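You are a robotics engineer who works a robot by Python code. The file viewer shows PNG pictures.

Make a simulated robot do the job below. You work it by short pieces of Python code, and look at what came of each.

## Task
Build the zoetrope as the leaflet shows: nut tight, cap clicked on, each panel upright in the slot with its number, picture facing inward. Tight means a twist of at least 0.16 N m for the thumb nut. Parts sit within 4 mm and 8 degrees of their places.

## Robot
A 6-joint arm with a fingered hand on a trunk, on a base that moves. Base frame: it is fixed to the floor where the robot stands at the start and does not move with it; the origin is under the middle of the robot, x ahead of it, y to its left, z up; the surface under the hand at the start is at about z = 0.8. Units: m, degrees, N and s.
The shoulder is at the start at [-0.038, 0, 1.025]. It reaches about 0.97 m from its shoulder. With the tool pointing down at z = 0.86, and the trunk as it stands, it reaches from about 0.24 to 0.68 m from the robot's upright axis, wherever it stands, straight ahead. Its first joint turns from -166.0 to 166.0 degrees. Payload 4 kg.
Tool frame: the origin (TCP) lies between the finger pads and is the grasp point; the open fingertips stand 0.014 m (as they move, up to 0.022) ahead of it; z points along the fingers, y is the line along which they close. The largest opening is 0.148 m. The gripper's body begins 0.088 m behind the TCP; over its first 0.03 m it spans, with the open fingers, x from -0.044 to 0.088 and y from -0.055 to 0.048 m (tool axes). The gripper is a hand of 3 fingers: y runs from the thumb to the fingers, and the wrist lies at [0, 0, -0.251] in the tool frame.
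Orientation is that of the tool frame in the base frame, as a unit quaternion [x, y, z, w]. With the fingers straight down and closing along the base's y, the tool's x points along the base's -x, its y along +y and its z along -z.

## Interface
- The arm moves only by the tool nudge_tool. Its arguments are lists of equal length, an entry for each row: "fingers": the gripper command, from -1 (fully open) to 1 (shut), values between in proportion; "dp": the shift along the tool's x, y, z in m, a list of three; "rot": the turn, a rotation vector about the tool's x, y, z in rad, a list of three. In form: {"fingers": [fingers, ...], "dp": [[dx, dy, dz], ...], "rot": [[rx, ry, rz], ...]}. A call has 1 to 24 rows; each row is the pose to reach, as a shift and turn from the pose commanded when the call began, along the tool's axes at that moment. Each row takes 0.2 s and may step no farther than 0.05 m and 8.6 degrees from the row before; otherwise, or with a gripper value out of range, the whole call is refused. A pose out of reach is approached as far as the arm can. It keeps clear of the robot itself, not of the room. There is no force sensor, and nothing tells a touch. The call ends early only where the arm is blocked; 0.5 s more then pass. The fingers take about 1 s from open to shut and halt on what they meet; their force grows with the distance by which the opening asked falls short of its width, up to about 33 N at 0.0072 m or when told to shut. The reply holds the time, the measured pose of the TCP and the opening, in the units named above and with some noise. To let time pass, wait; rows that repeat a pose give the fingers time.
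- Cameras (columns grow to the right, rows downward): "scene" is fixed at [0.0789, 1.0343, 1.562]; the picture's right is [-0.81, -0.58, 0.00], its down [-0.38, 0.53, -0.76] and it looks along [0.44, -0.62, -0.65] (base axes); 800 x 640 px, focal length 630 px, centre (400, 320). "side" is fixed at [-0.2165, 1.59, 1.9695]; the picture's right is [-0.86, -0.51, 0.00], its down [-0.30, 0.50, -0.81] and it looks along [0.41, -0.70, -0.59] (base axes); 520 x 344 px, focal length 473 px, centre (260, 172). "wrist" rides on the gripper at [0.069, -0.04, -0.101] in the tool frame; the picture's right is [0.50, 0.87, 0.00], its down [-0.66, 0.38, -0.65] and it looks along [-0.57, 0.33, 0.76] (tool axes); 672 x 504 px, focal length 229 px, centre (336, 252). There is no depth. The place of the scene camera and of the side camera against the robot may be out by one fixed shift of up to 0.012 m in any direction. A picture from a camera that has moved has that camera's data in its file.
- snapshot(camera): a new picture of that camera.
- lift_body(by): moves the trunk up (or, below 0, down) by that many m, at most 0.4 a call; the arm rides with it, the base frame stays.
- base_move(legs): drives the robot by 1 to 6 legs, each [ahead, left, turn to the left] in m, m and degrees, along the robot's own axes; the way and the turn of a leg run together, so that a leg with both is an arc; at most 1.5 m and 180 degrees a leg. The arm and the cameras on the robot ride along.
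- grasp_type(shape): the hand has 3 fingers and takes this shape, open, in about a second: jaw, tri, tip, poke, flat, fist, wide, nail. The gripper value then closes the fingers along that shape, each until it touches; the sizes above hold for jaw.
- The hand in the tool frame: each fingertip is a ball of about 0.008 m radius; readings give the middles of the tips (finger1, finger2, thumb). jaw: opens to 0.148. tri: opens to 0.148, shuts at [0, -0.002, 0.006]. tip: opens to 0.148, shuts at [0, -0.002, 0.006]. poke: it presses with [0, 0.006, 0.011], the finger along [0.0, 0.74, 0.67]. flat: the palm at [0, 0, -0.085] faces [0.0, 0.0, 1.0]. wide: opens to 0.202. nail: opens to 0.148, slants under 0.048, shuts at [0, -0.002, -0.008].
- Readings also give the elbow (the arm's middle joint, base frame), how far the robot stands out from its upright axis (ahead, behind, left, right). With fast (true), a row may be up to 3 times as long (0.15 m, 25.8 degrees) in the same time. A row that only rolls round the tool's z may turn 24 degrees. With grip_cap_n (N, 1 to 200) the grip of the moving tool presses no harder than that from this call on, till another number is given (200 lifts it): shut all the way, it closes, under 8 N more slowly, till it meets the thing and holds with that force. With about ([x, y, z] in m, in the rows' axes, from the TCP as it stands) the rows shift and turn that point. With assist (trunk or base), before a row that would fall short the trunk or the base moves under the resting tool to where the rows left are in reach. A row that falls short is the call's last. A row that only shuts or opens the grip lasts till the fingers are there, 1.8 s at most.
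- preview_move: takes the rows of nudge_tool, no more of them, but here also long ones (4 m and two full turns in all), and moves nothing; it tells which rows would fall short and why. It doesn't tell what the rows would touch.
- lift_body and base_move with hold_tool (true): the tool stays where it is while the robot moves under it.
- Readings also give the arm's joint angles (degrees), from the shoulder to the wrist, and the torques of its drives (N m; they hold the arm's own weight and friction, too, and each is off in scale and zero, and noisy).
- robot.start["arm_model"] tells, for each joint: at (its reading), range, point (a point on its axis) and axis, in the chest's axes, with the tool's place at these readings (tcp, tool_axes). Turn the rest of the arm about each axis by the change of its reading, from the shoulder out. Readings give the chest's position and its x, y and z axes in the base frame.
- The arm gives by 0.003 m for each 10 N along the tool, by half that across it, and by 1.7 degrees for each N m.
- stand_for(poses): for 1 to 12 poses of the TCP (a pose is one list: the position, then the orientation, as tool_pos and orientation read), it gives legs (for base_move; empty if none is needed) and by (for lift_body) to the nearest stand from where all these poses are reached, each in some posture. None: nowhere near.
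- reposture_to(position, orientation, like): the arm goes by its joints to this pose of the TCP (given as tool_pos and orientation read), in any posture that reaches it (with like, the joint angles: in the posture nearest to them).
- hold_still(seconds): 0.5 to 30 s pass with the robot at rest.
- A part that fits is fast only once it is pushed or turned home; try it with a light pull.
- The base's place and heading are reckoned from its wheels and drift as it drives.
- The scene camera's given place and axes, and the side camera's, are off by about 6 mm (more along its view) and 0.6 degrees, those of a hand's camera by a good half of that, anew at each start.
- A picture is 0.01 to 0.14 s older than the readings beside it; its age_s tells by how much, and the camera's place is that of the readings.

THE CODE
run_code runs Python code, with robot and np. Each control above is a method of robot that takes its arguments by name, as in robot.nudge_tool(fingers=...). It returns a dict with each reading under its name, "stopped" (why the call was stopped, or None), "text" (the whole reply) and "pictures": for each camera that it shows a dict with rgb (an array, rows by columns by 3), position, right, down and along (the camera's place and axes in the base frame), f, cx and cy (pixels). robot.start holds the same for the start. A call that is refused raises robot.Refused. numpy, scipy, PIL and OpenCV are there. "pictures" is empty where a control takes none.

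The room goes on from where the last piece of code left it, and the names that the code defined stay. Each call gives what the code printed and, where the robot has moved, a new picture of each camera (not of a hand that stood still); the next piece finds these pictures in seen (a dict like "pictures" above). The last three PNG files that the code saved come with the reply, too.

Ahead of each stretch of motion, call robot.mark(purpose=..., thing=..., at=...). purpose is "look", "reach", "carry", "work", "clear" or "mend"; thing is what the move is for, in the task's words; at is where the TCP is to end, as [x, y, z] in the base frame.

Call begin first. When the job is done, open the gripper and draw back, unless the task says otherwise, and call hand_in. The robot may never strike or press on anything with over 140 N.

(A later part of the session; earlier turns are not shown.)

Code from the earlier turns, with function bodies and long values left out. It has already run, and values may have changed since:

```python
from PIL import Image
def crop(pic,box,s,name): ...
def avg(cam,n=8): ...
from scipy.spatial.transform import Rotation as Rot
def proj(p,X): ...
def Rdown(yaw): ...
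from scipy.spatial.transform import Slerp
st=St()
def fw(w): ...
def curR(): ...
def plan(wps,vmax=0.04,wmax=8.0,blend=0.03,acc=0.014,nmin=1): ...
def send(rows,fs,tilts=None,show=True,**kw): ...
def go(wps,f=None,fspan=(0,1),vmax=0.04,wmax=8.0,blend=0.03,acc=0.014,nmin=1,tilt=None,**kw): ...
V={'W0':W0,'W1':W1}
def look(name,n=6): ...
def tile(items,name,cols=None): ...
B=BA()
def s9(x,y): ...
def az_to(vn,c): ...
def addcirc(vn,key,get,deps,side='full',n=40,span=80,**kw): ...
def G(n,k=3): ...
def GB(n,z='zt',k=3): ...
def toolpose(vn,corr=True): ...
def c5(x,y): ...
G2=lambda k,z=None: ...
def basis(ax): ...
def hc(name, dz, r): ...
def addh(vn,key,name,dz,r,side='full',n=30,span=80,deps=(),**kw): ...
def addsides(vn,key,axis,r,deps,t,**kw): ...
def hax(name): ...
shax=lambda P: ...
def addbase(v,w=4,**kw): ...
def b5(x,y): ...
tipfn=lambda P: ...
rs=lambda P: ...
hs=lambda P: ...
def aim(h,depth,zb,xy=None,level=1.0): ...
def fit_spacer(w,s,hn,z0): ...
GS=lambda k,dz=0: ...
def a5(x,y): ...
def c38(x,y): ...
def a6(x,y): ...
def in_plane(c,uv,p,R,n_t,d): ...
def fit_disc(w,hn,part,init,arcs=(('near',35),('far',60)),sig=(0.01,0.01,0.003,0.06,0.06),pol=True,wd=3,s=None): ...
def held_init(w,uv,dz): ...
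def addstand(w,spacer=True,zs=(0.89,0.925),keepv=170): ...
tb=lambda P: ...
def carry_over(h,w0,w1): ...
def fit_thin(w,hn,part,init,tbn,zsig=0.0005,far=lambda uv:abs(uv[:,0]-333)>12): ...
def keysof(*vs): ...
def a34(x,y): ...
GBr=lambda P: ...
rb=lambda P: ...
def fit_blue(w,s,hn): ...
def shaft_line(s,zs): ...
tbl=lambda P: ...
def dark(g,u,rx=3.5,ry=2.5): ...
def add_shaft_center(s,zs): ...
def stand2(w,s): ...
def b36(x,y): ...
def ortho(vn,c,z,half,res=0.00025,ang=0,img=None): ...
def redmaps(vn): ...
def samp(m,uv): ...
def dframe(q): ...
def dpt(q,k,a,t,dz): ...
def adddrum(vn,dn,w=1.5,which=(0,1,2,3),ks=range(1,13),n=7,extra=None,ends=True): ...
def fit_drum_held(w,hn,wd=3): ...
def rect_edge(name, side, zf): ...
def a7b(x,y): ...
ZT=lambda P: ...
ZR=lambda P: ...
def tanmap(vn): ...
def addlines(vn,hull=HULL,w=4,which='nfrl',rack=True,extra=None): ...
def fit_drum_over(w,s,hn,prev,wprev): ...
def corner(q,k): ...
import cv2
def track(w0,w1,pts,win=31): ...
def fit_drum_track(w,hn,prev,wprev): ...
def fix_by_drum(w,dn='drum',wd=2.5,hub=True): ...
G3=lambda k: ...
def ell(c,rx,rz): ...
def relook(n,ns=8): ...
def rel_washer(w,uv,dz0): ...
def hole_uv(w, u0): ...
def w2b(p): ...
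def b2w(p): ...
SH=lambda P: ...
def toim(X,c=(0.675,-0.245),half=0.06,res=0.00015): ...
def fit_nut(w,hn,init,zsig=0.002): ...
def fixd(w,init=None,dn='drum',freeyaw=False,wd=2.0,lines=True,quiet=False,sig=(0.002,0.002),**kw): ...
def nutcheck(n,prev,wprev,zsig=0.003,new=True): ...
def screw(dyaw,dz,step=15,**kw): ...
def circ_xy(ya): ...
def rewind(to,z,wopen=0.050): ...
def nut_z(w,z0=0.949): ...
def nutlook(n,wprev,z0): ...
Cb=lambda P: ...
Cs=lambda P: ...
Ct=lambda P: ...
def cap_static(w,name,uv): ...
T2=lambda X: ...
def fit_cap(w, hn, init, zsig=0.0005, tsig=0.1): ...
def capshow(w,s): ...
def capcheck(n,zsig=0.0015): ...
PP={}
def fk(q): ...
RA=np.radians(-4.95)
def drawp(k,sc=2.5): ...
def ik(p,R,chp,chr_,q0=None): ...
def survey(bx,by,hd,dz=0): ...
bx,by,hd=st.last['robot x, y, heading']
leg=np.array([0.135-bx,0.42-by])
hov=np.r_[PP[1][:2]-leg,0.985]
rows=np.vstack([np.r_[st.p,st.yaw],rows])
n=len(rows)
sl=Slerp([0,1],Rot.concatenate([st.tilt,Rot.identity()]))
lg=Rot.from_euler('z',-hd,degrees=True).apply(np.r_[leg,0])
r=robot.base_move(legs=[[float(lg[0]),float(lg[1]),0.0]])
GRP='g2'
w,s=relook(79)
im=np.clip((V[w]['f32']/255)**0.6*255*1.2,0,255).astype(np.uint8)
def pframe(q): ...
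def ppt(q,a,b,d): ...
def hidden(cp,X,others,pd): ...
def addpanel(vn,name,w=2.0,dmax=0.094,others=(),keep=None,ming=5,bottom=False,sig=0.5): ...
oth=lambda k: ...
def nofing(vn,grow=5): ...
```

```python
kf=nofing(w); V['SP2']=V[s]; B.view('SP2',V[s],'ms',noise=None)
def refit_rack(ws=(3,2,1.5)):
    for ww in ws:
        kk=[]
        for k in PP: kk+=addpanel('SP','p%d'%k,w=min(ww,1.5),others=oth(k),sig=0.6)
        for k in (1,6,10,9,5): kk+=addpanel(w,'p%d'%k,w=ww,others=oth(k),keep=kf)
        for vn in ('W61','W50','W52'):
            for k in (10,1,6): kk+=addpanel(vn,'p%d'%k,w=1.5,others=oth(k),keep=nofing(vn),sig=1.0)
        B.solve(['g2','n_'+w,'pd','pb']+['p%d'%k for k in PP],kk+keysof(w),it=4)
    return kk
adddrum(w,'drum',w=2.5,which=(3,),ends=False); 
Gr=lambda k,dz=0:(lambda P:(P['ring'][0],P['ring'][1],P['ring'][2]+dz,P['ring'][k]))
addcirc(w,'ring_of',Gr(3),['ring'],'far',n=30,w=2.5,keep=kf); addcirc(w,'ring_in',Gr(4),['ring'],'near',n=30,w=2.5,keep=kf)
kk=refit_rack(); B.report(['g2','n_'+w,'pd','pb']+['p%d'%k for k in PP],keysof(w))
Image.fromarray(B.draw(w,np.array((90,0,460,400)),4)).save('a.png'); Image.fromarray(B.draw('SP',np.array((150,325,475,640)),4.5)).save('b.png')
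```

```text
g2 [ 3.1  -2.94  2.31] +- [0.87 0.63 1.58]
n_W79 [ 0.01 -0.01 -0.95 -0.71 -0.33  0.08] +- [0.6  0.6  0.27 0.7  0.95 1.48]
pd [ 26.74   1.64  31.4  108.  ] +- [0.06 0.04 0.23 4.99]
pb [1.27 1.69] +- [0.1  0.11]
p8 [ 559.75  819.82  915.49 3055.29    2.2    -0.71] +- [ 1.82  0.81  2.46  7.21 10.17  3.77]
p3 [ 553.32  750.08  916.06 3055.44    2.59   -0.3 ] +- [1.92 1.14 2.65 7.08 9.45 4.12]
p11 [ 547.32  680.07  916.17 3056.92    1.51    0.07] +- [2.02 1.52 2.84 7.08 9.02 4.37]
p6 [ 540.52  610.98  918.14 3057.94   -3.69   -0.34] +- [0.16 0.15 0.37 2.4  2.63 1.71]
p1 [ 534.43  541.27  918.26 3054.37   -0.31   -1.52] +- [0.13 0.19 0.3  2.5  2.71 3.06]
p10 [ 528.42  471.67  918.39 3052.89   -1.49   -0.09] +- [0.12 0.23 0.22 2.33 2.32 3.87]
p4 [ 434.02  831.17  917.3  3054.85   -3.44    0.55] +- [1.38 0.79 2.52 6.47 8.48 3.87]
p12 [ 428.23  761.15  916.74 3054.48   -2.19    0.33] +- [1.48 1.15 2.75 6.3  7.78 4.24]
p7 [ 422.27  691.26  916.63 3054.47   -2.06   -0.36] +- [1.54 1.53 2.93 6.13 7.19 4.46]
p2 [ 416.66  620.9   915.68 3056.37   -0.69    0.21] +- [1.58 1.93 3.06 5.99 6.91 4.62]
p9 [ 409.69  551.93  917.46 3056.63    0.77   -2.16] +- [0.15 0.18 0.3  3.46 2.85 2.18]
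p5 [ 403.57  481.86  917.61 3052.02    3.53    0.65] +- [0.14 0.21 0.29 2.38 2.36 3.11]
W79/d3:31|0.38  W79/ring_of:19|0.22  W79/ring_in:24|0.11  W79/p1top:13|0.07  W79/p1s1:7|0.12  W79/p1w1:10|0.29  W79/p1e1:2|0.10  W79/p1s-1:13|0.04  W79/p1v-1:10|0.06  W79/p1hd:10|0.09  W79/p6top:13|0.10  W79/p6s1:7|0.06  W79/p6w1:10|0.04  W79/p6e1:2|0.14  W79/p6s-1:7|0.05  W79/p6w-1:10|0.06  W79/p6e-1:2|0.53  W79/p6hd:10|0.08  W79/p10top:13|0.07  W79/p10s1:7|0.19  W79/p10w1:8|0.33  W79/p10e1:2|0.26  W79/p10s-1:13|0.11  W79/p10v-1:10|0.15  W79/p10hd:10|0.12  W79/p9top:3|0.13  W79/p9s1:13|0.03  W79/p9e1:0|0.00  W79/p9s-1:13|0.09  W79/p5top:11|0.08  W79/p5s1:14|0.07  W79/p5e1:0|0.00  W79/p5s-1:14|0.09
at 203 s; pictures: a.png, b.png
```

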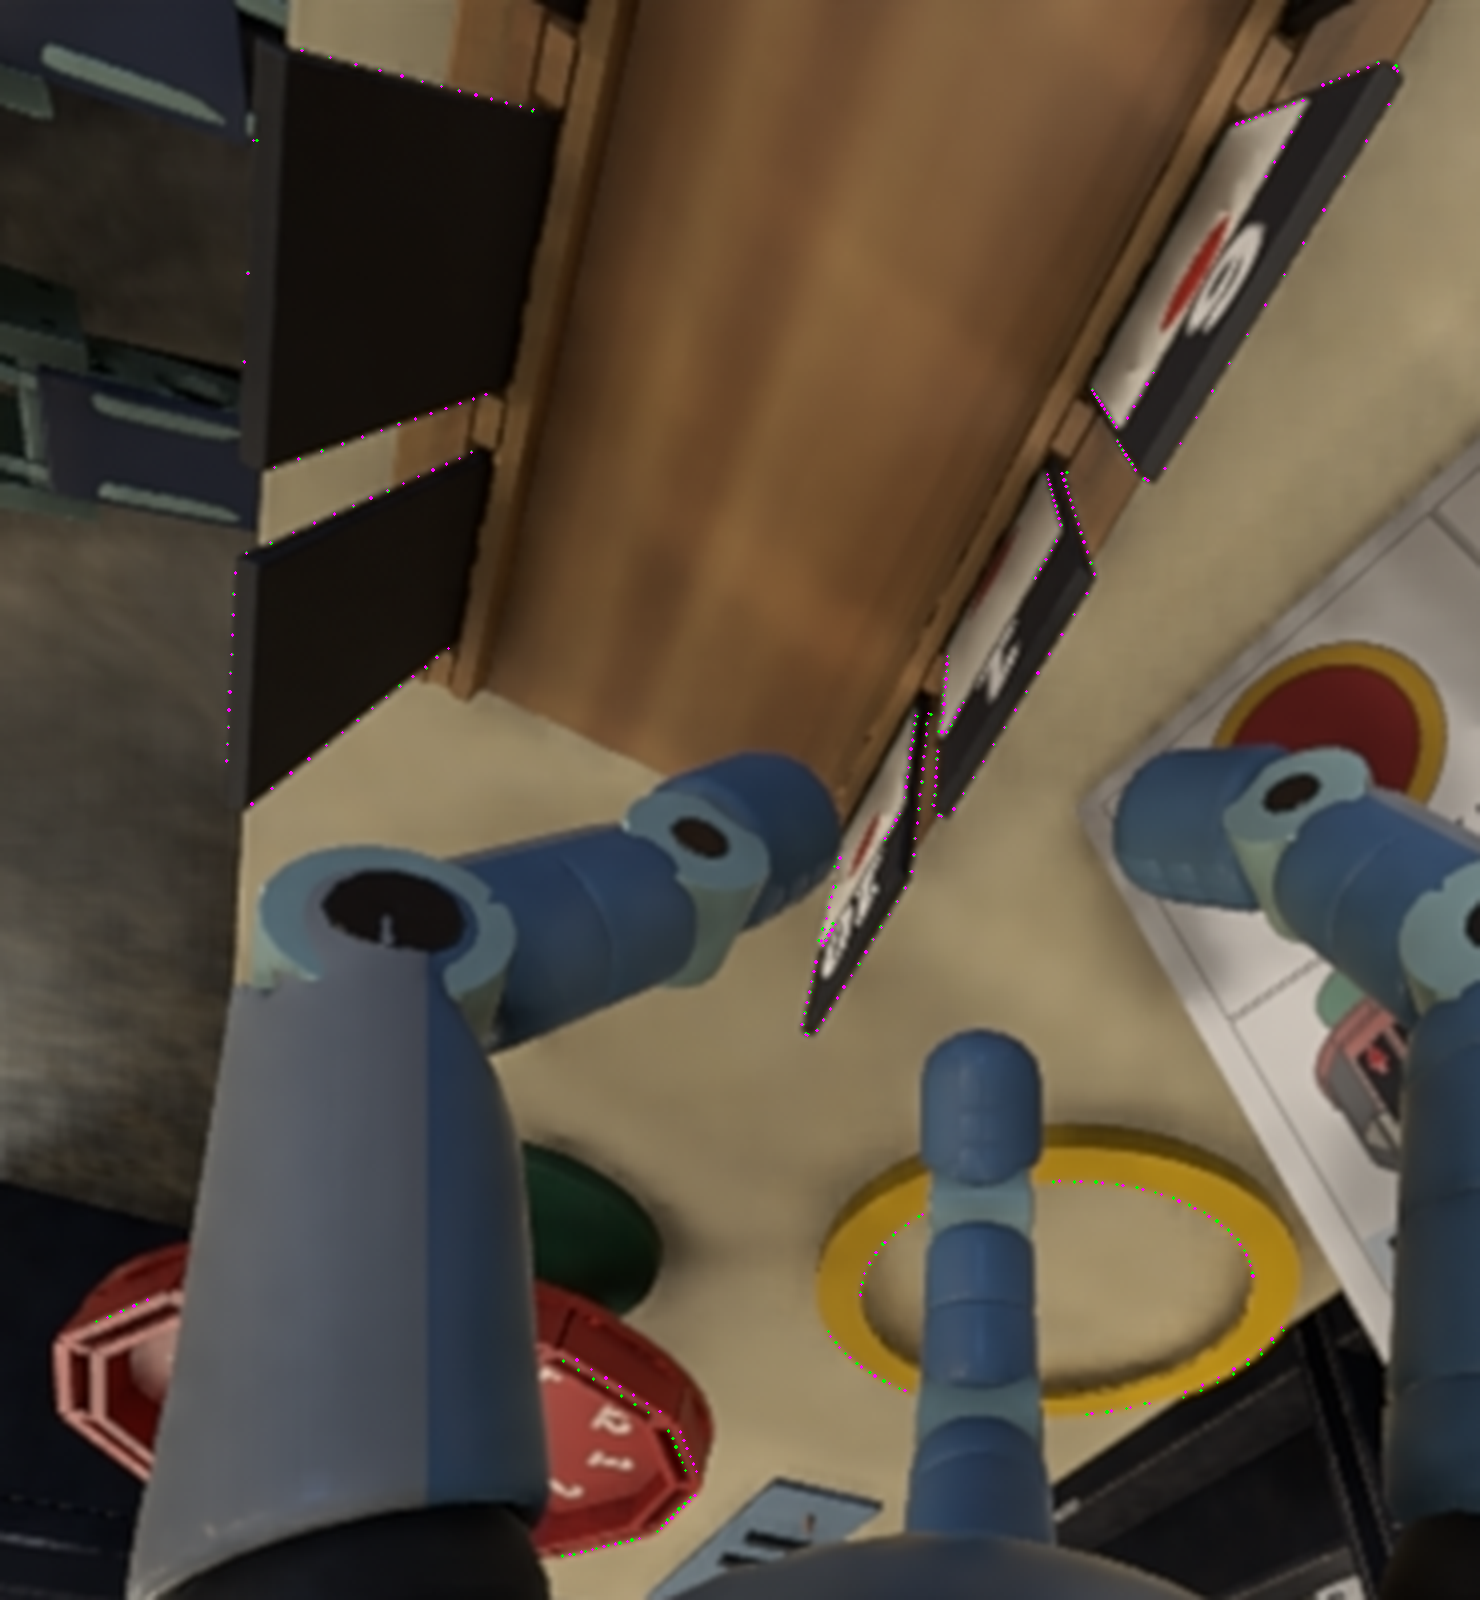

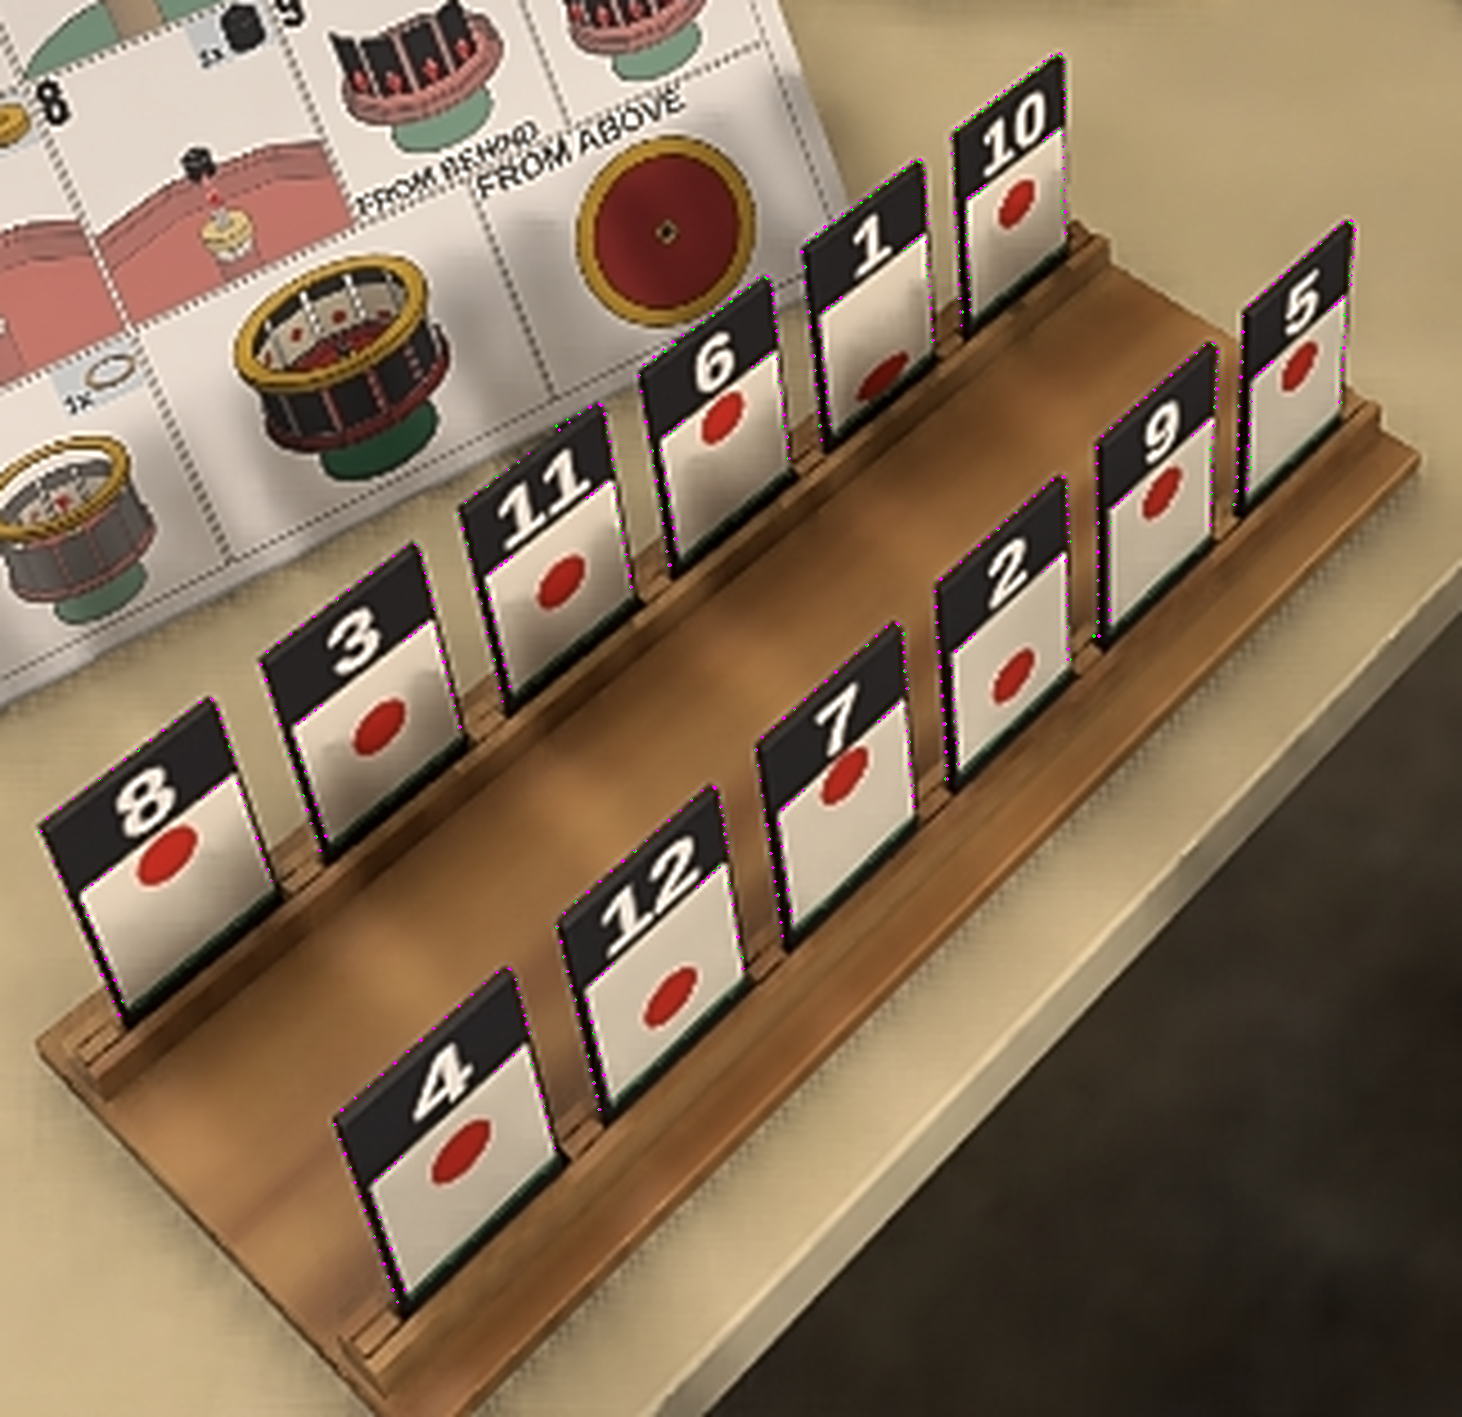

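```python
stp=np.array([0.00605,0.06975])
for row,base in (((10,1,6,11,3,8),np.array([0.52840,0.47160])),((5,9,2,7,12,4),np.array([0.40360,0.48195]))):
    for i,k in enumerate(row): B.add('p%d'%k,[*(base+i*stp),0.918,np.radians(175.05),0,0],[0.003,0.003,0.001,0.02,0.02,0.01])
B.P['pd'][3]=0.110
RK={k:B.P['p%d'%k].copy() for k in PP}
GD=0.0145; YP=-95.
def pick_pose(q):
    o,u,n,v=pframe(q); return o-0.002*n-[0,0,GD]
p,R=toolpose(w); off=p-b2w(st.p); print('off',off*1000,np.degrees((R*curR().inv()).as_rotvec()))
tg=w2b(pick_pose(RK[1])-off*[1,1,0]); print(tg)
robot.mark(purpose='reach',thing='panel 1',at=[float(v) for v in tg])
go([(tg+[0,0,0.045],YP),(tg,YP)],vmax=0.03,acc=0.01,blend=0.02)
w,s=relook(80)
def fit_rackpanel(w,k,n):
    name='q%d'%n; B.add(name,RK[k],[0.004,0.004,0.0015,0.02,0.02,0.01]); kf=nofing(w)
    for ww in (4,2.5,1.5):
        kk=addpanel(w,name,w=ww,others=[RK[j] for j in RK if j!=k],keep=kf); B.solve([name],kk,it=4)
    B.report([name],kk); p,R=toolpose(w); print('panel in tool',R.inv().apply(B.P[name][:3]-p)*1000,'tool-cmd',(p-b2w(st.p))*1000); return name
fit_rackpanel(w,1,80)
Image.fromarray(B.draw(w,np.array((250,120,430,320)),5)).save('a.png')
```

```text
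off [-2.6521 -1.3459 -1.0007] [ 0.3682 -0.1258  0.1954]
[0.5369 0.5453 0.9035]
t 205.4 cmd [0.5369 0.5453 0.9035] yaw -95.0 err mm [-1.9 -1.3  0.2] deg [ 0.4  -0.1   0.22] w 0.0443 stop None
q80 [ 534.29  540.6   916.97 3057.11   -4.33    2.53] +- [0.17 0.34 0.45 3.18 3.26 5.22]
W80/q80top:9|0.03  W80/q80s1:7|0.10  W80/q80w1:10|0.33  W80/q80e1:2|0.21  W80/q80s-1:14|0.06  W80/q80v-1:10|0.11  W80/q80hd:10|0.05
panel in tool [ -1.1178  -2.5891 -15.1007] tool-cmd [-2.1081 -0.909  -1.6168]
at 205 s; pictures: scene, wrist, side, a.png
```

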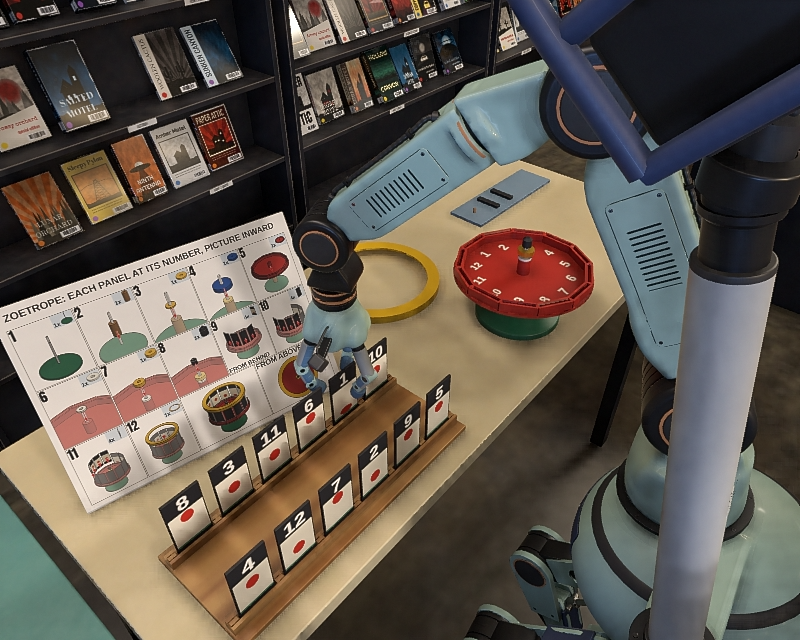

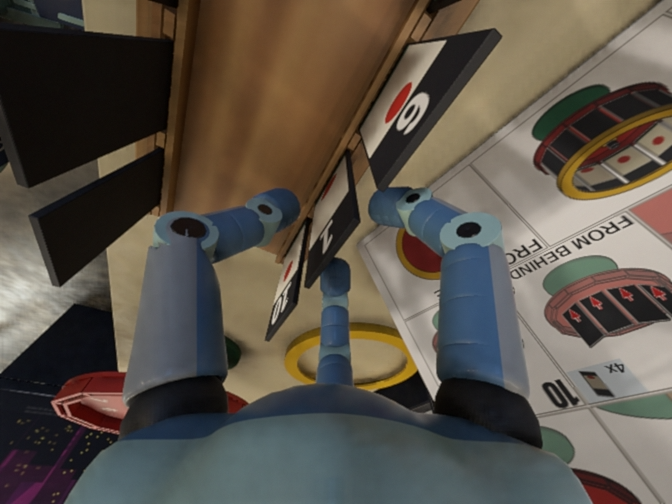

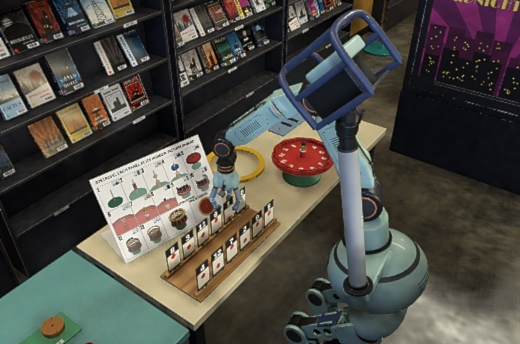

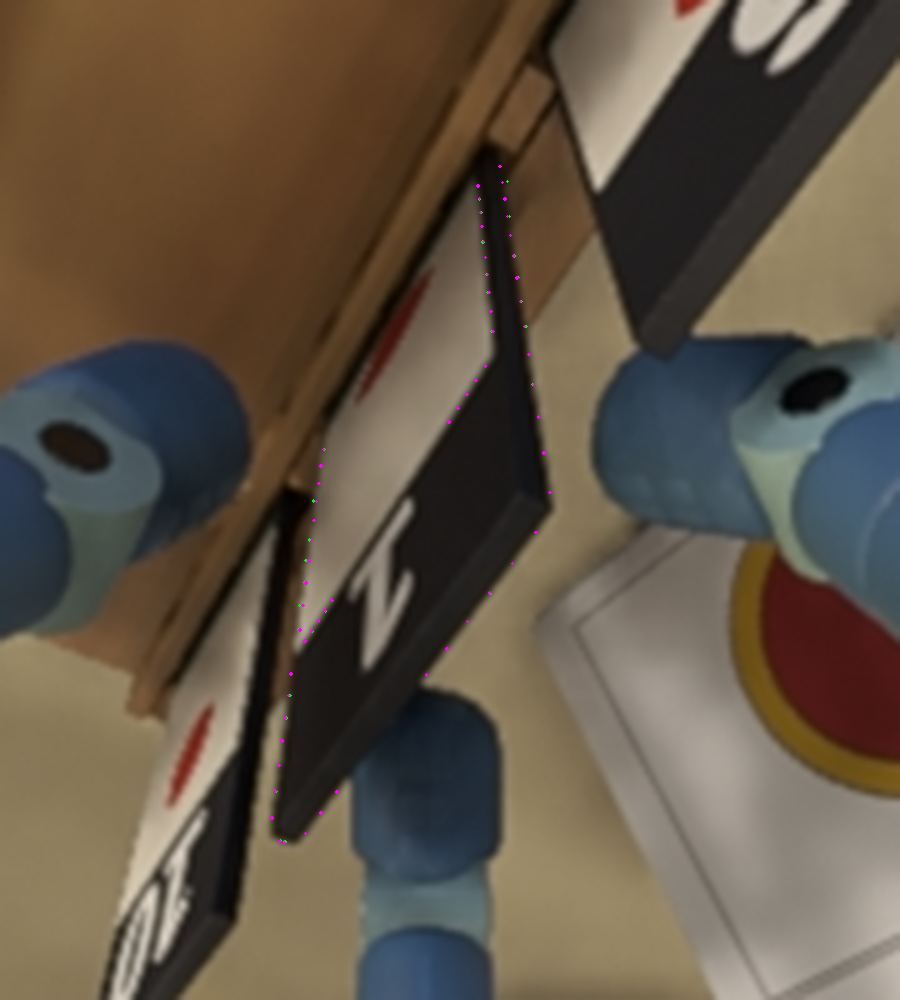

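```python
robot.mark(purpose='reach',thing='panel 1',at=[float(v) for v in st.p])
o=send(np.array([np.r_[st.p,YP]]*3),[1]*3,grip_cap_n=4); print(o['fingertips'])
w,s=relook(81); fit_rackpanel(w,1,81)
a=B.draw(w,np.array((250,120,430,320)),5)
p0=st.p.copy()
robot.mark(purpose='carry',thing='panel 1',at=[float(p0[0]),float(p0[1]),1.03])
o=send(np.array([np.r_[p0+[0,0,dz],YP] for dz in (0.003,0.009,0.02,0.034,0.044,0.048)]),[1]*6); print(o['fingertips'])
w,s=relook(82)
tile([(a,(0,0,900,1000),1),(V[w],(250,120,430,320),5)],'a.png')
```

```text
t 207.7 cmd [0.5369 0.5453 0.9035] yaw -95.0 err mm [-2.  -1.3  0.3] deg [ 0.4  -0.1   0.22] w 0.0025 stop None
[[0.0064, 0.0051, 0.006], [-0.0076, 0.0052, 0.0063], [0.0001, -0.0112, 0.0056]]
q81 [ 532.22  540.19  917.   3054.78   17.52    2.01] +- [0.2  0.44 0.46 4.94 5.69 7.78]
W81/q81top:5|0.05  W81/q81s1:0|0.00  W81/q81w1:0|0.00  W81/q81e1:2|0.06  W81/q81s-1:12|0.10  W81/q81v-1:10|0.16  W81/q81hd:7|0.07
panel in tool [ -1.6151  -4.5386 -14.9472] tool-cmd [-2.1967 -0.9792 -1.4341]
t 209.4 cmd [0.5369 0.5453 0.9515] yaw -95.0 err mm [-2.6  0.6 -2. ] deg [ 0.4  -0.1   0.22] w 0.0023 stop None
[[0.0062, 0.0034, 0.006], [-0.0076, 0.0052, 0.0063], [-0.0003, -0.0122, 0.0067]]
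at 209 s; pictures: scene, wrist, side, a.png
```

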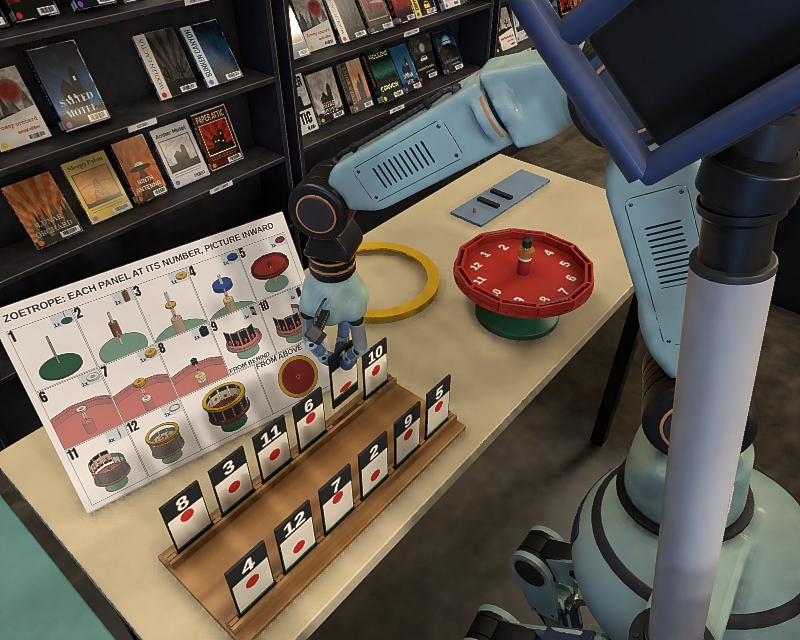

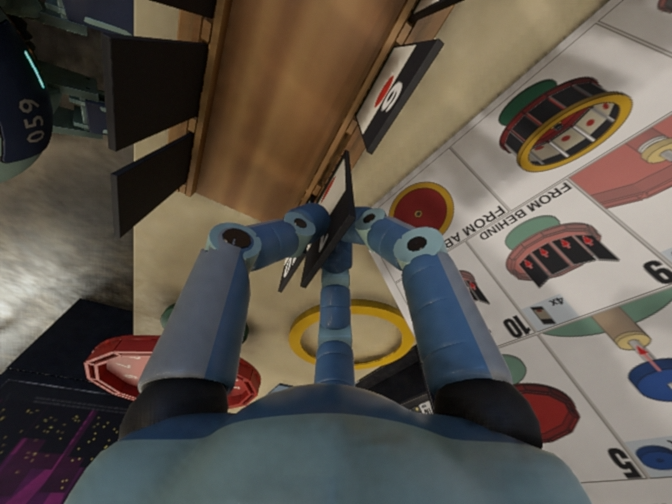

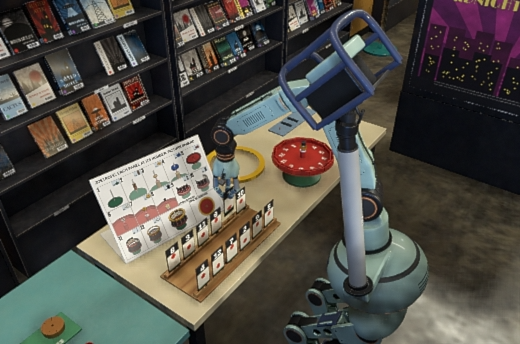

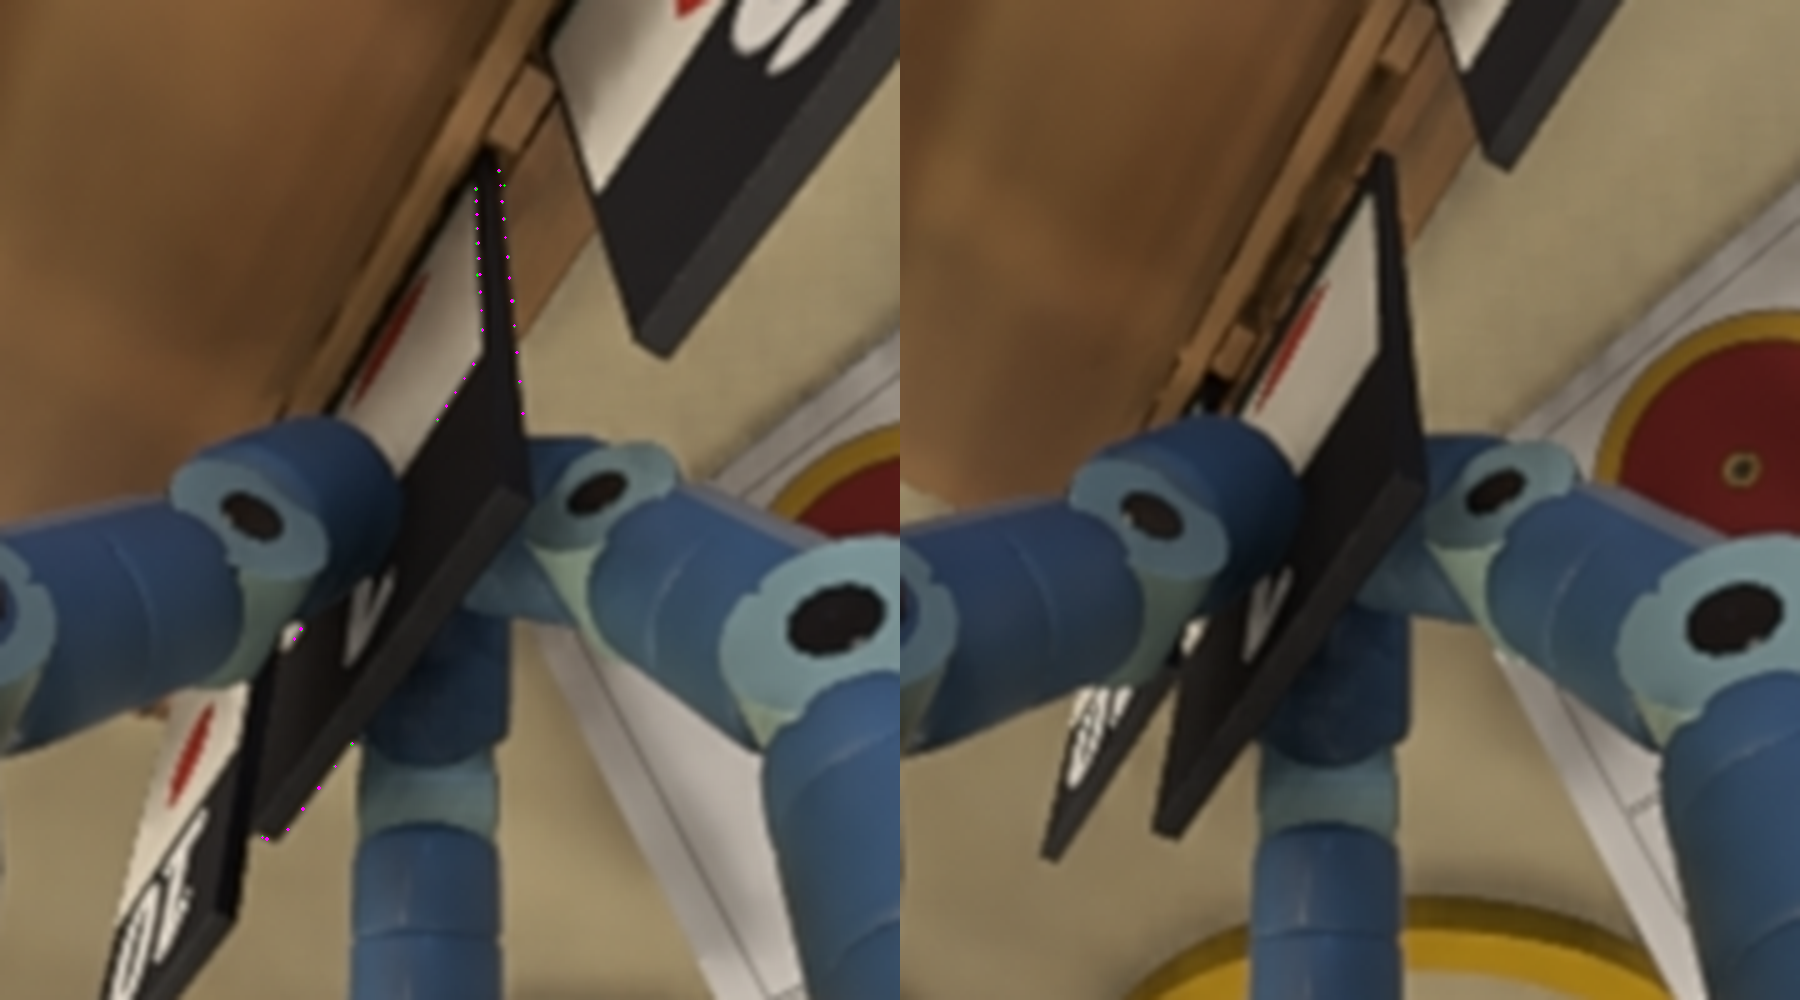

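```python
B.add('pw',[0.092],[0.005])
def addlow(vn,name,w=1.5,keep=None,sil=True,others=(),ming=5,sig=0.5):
    q=B.P[name]; cam=B.cam(vn); o,u,n,v=pframe(q); kk=[]; rel=cam['position']-o; sg=1 if rel@u>0 else -1
    E=[('wb',lambda P,t:ppt(P[name],t,P['pd'][1],P['pw'][0]),np.r_[np.linspace(-.023,-.013,5),np.linspace(.013,.023,5)] if name.endswith('p1') or KCUR==1 else np.linspace(-.022,.022,14),1)]
    if sil:
        E.append(('bt',lambda P,t:ppt(P[name],t,P['pd'][1],P['pd'][3]),np.linspace(-.022,.024,12),-1))
        E.append(('bc',lambda P,t:ppt(P[name],sg*P['pd'][0],t,P['pd'][3]),np.array([-0.0003,0.0003]),-1))
    for key,f,t,s_ in E:
        X=f(B.P,t); ok=~hidden(cam['position'],X,others,B.P['pd'])
        if not ok.any(): continue
        t=t[ok]; X=X[ok]; m=len(t)//2; u0=proj(cam,X[m]); d=proj(cam,f(B.P,t[m:m+1]+1e-4)[0])-u0
        sgn=np.sign(np.array([d[1],-d[0]])@(proj(cam,X[m]+s_*v*1e-3)-u0))
        B.curve(vn,name+key,f,[name,'pd','pw'],t,w=w,pol=sgn*(np.array([.5,1,.9]) if key=='wb' else np.array([1,.6,.5])),ming=ming,keep=keep,sig=sig if key!='bc' else 1.0); kk.append((vn,name+key))
    return kk
KCUR=0
for ww in (2.5,1.5):
    kk=[]
    for k in (6,10,3,11,9,5): 
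        B.add('p%d'%k,B.P['p%d'%k],[0.002,0.002,0.0005,0.02,0.02,0.01]); kk+=addpanel('SP','p%d'%k,w=1.5,others=oth(k),sig=0.6)+addlow('SP','p%d'%k,w=ww,sil=False,others=oth(k))
    B.solve(['pw']+['p%d'%k for k in (6,10,3,11,9,5)],kk); print(B.P['pw'])
def carry_panel(q,w0,w1):
    p0,R0=toolpose(w0); p1,R1=toolpose(w1); return move_panel(q,p0,R0,p1,R1)
def move_panel(q,p0,R0,p1,R1):
    dR=R1*R0.inv(); o,u,n,v=pframe(q); u=dR.apply(u); v=dR.apply(v); n=dR.apply(n); a=np.arctan2(n[1],n[0]); n0=np.array([np.cos(a),np.sin(a),0]); u0=np.array([-np.sin(a),np.cos(a),0])
    return np.r_[p1+dR.apply(o-p0),a,v@n0/v[2],v@u0/v[2]]
def intool(q,w):
    p,R=toolpose(w); return move_panel(q,p,R,np.zeros(3),Rdown(0))
def fit_held(w,name,init,ws=(3,2,1.5),zsig=0.001,sil=True,free=()):
    B.add(name,init,[0.004,0.004,zsig,0.05,0.05,0.02]); kf=nofing(w)
    for ww in ws:
        kk=addpanel(w,name,w=ww,dmax=0.105,keep=kf)+addlow(w,name,w=min(ww,2) if not sil else ww,keep=kf,sil=False)
        if sil and ww<=1.5: kk+=addlow(w,name,w=1.2,keep=kf,sil=True)[1:]
        B.solve([name]+list(free),kk,it=4)
    B.report([name]+list(free),kk); t=intool(B.P[name],w); print('in hand: top',np.round(t[:3]*1000,1),'yaw,lean,roll',np.round(np.degrees(t[3:])+[90,0,0],2),'foot',np.round(ppt(t,0,0,B.P['pd'][3])*1000,1)); return kk
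KCUR=1
fit_held(w,'q82',carry_panel(B.P['q81'],'W81',w))
Image.fromarray(B.draw(w,np.array((290,140,370,300)),7)).save('a.png')
```

```text
[0.0894]
[0.0894]
q82 [ 531.    539.8   965.26 3064.03   27.12  -13.  ] +- [0.18 0.48 0.42 3.71 2.82 6.66]
W82/q82top:6|0.06  W82/q82s1:6|0.05  W82/q82w1:1|0.62  W82/q82e1:2|0.04  W82/q82s-1:12|0.09  W82/q82v-1:10|0.07  W82/q82hd:8|0.05  W82/q82wb:7|0.08  W82/q82bt:0|0.00  W82/q82bc:0|0.00
in hand: top [ 1.4 -4.9 14.7] yaw,lean,roll [ 0.23  1.43 -1.08] foot [  3.5  -2.1 -95.3]
at 209 s; pictures: a.png
```

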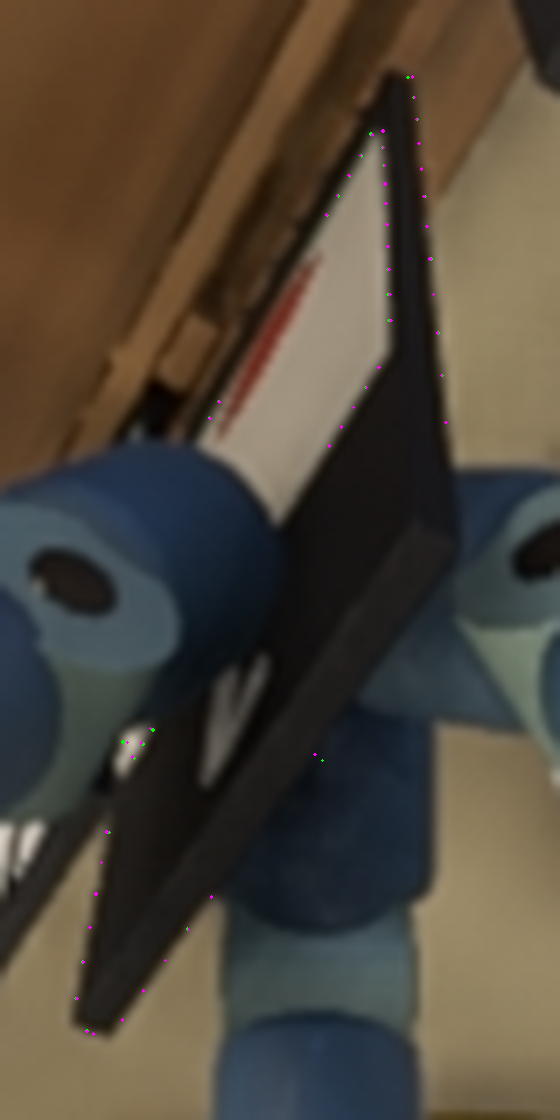

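```python
pd=B.P['pd'].copy(); pd[3]=0.105; B.add('pd',pd,[1e-5,1e-5,1e-5,0.005])
fit_held(w,'q82',B.P['q82'],ws=(1.5,1.5),free=['pd'])
for vn,nm in (('W80','q80'),('W81','q81')):
    B.pri[nm]=(B.pri[nm][0],np.array([0.004,0.004,0.0015,0.02,0.02,0.02])); kk=addpanel(vn,nm,w=1.5,keep=nofing(vn))+addlow(vn,nm,sil=False,keep=nofing(vn)); B.solve([nm],kk); B.report([nm],kk); t=intool(B.P[nm],vn); print(np.round(t[:3]*1000,1),np.round(np.degrees(t[3:]),2),np.round(ppt(t,0,0,B.P['pd'][3])*1000,1))
im=B.draw(w,np.array((315,145,365,215)),14); Image.fromarray(np.clip((im/255)**0.7*255*1.2,0,255).astype(np.uint8)).save('a.png')
```

```text
q82 [ 530.96  539.88  965.28 3065.17   28.31  -14.16] +- [0.18 0.48 0.42 3.3  2.74 6.43]
pd [ 26.74   1.64  31.4  102.69] +- [0.01 0.01 0.01 1.43]
W82/q82top:6|0.05  W82/q82s1:6|0.08  W82/q82w1:1|0.68  W82/q82e1:2|0.03  W82/q82s-1:12|0.10  W82/q82v-1:10|0.08  W82/q82hd:8|0.06  W82/q82wb:7|0.06  W82/q82bt:12|0.11  W82/q82bc:2|0.32
in hand: top [ 1.4 -4.9 14.7] yaw,lean,roll [ 0.3   1.5  -1.15] foot [  3.4  -2.2 -87.9]
q80 [ 534.3   540.59  917.01 3058.15   -7.39    6.75] +- [0.16 0.33 0.41 2.8  1.93 4.31]
W80/q80top:9|0.04  W80/q80s1:7|0.10  W80/q80w1:10|0.30  W80/q80e1:2|0.12  W80/q80s-1:14|0.05  W80/q80v-1:10|0.10  W80/q80hd:10|0.17  W80/q80wb:10|0.06
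[ 1.1 -2.6 15.1] [-90.05  -0.46  -0.07] [  1.2  -3.4 -87.5]
q81 [ 532.28  540.02  917.03 3052.72   12.65    8.49] +- [0.2  0.47 0.45 4.45 2.72 6.5 ]
W81/q81top:5|0.06  W81/q81s1:0|0.00  W81/q81w1:0|0.00  W81/q81e1:2|0.06  W81/q81s-1:12|0.08  W81/q81v-1:10|0.15  W81/q81hd:7|0.08  W81/q81wb:8|0.05
[ 1.8 -4.5 15. ] [-90.36   0.69   0.02] [  1.8  -3.2 -87.7]
at 209 s; pictures: a.png
```

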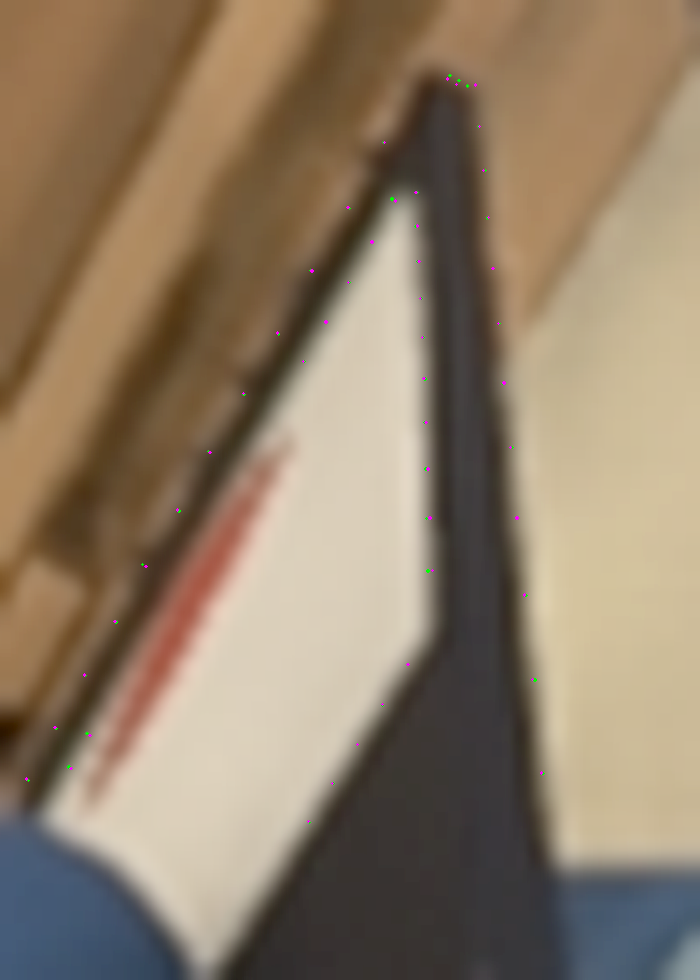

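```python
V['S82']=avg('scene',16); B.view('S82',V['S82'],'ms',noise=None)
B.add('qs',B.P['q82'],[0.001,0.001,0.002,0.005,0.005,0.02]); pd=B.P['pd'].copy(); pd[3]=0.106; B.add('pd',pd,[1e-5,1e-5,1e-5,0.005])
for ww in (2,1.5,1.2):
    kk=addpanel('S82','qs',w=1.2,dmax=0.10,keep=lambda uv:uv[:,1]>378)+addlow('S82','qs',w=ww,sil=True)
    B.solve(['qs','pd'],kk)
B.report(['qs','pd'],kk)
im=B.draw('S82',np.array((315,345,375,420)),13); Image.fromarray(np.clip((im/255)**0.7*255*1.2,0,255).astype(np.uint8)).save('a.png')
```

```text
qs [ 531.32  540.33  964.94 3065.93   28.46  -12.75] +- [0.7  0.76 1.12 4.62 4.73 9.41]
pd [ 26.74   1.64  31.4  109.28] +- [0.01 0.01 0.01 0.64]
S82/qstop:0|0.00  S82/qss1:0|0.00  S82/qsw1:1|0.17  S82/qse1:0|0.00  S82/qss-1:8|0.09  S82/qsv-1:8|0.11  S82/qshd:0|0.00  S82/qswb:10|0.11  S82/qsbt:12|0.04  S82/qsbc:2|0.03
at 209 s; pictures: a.png
```

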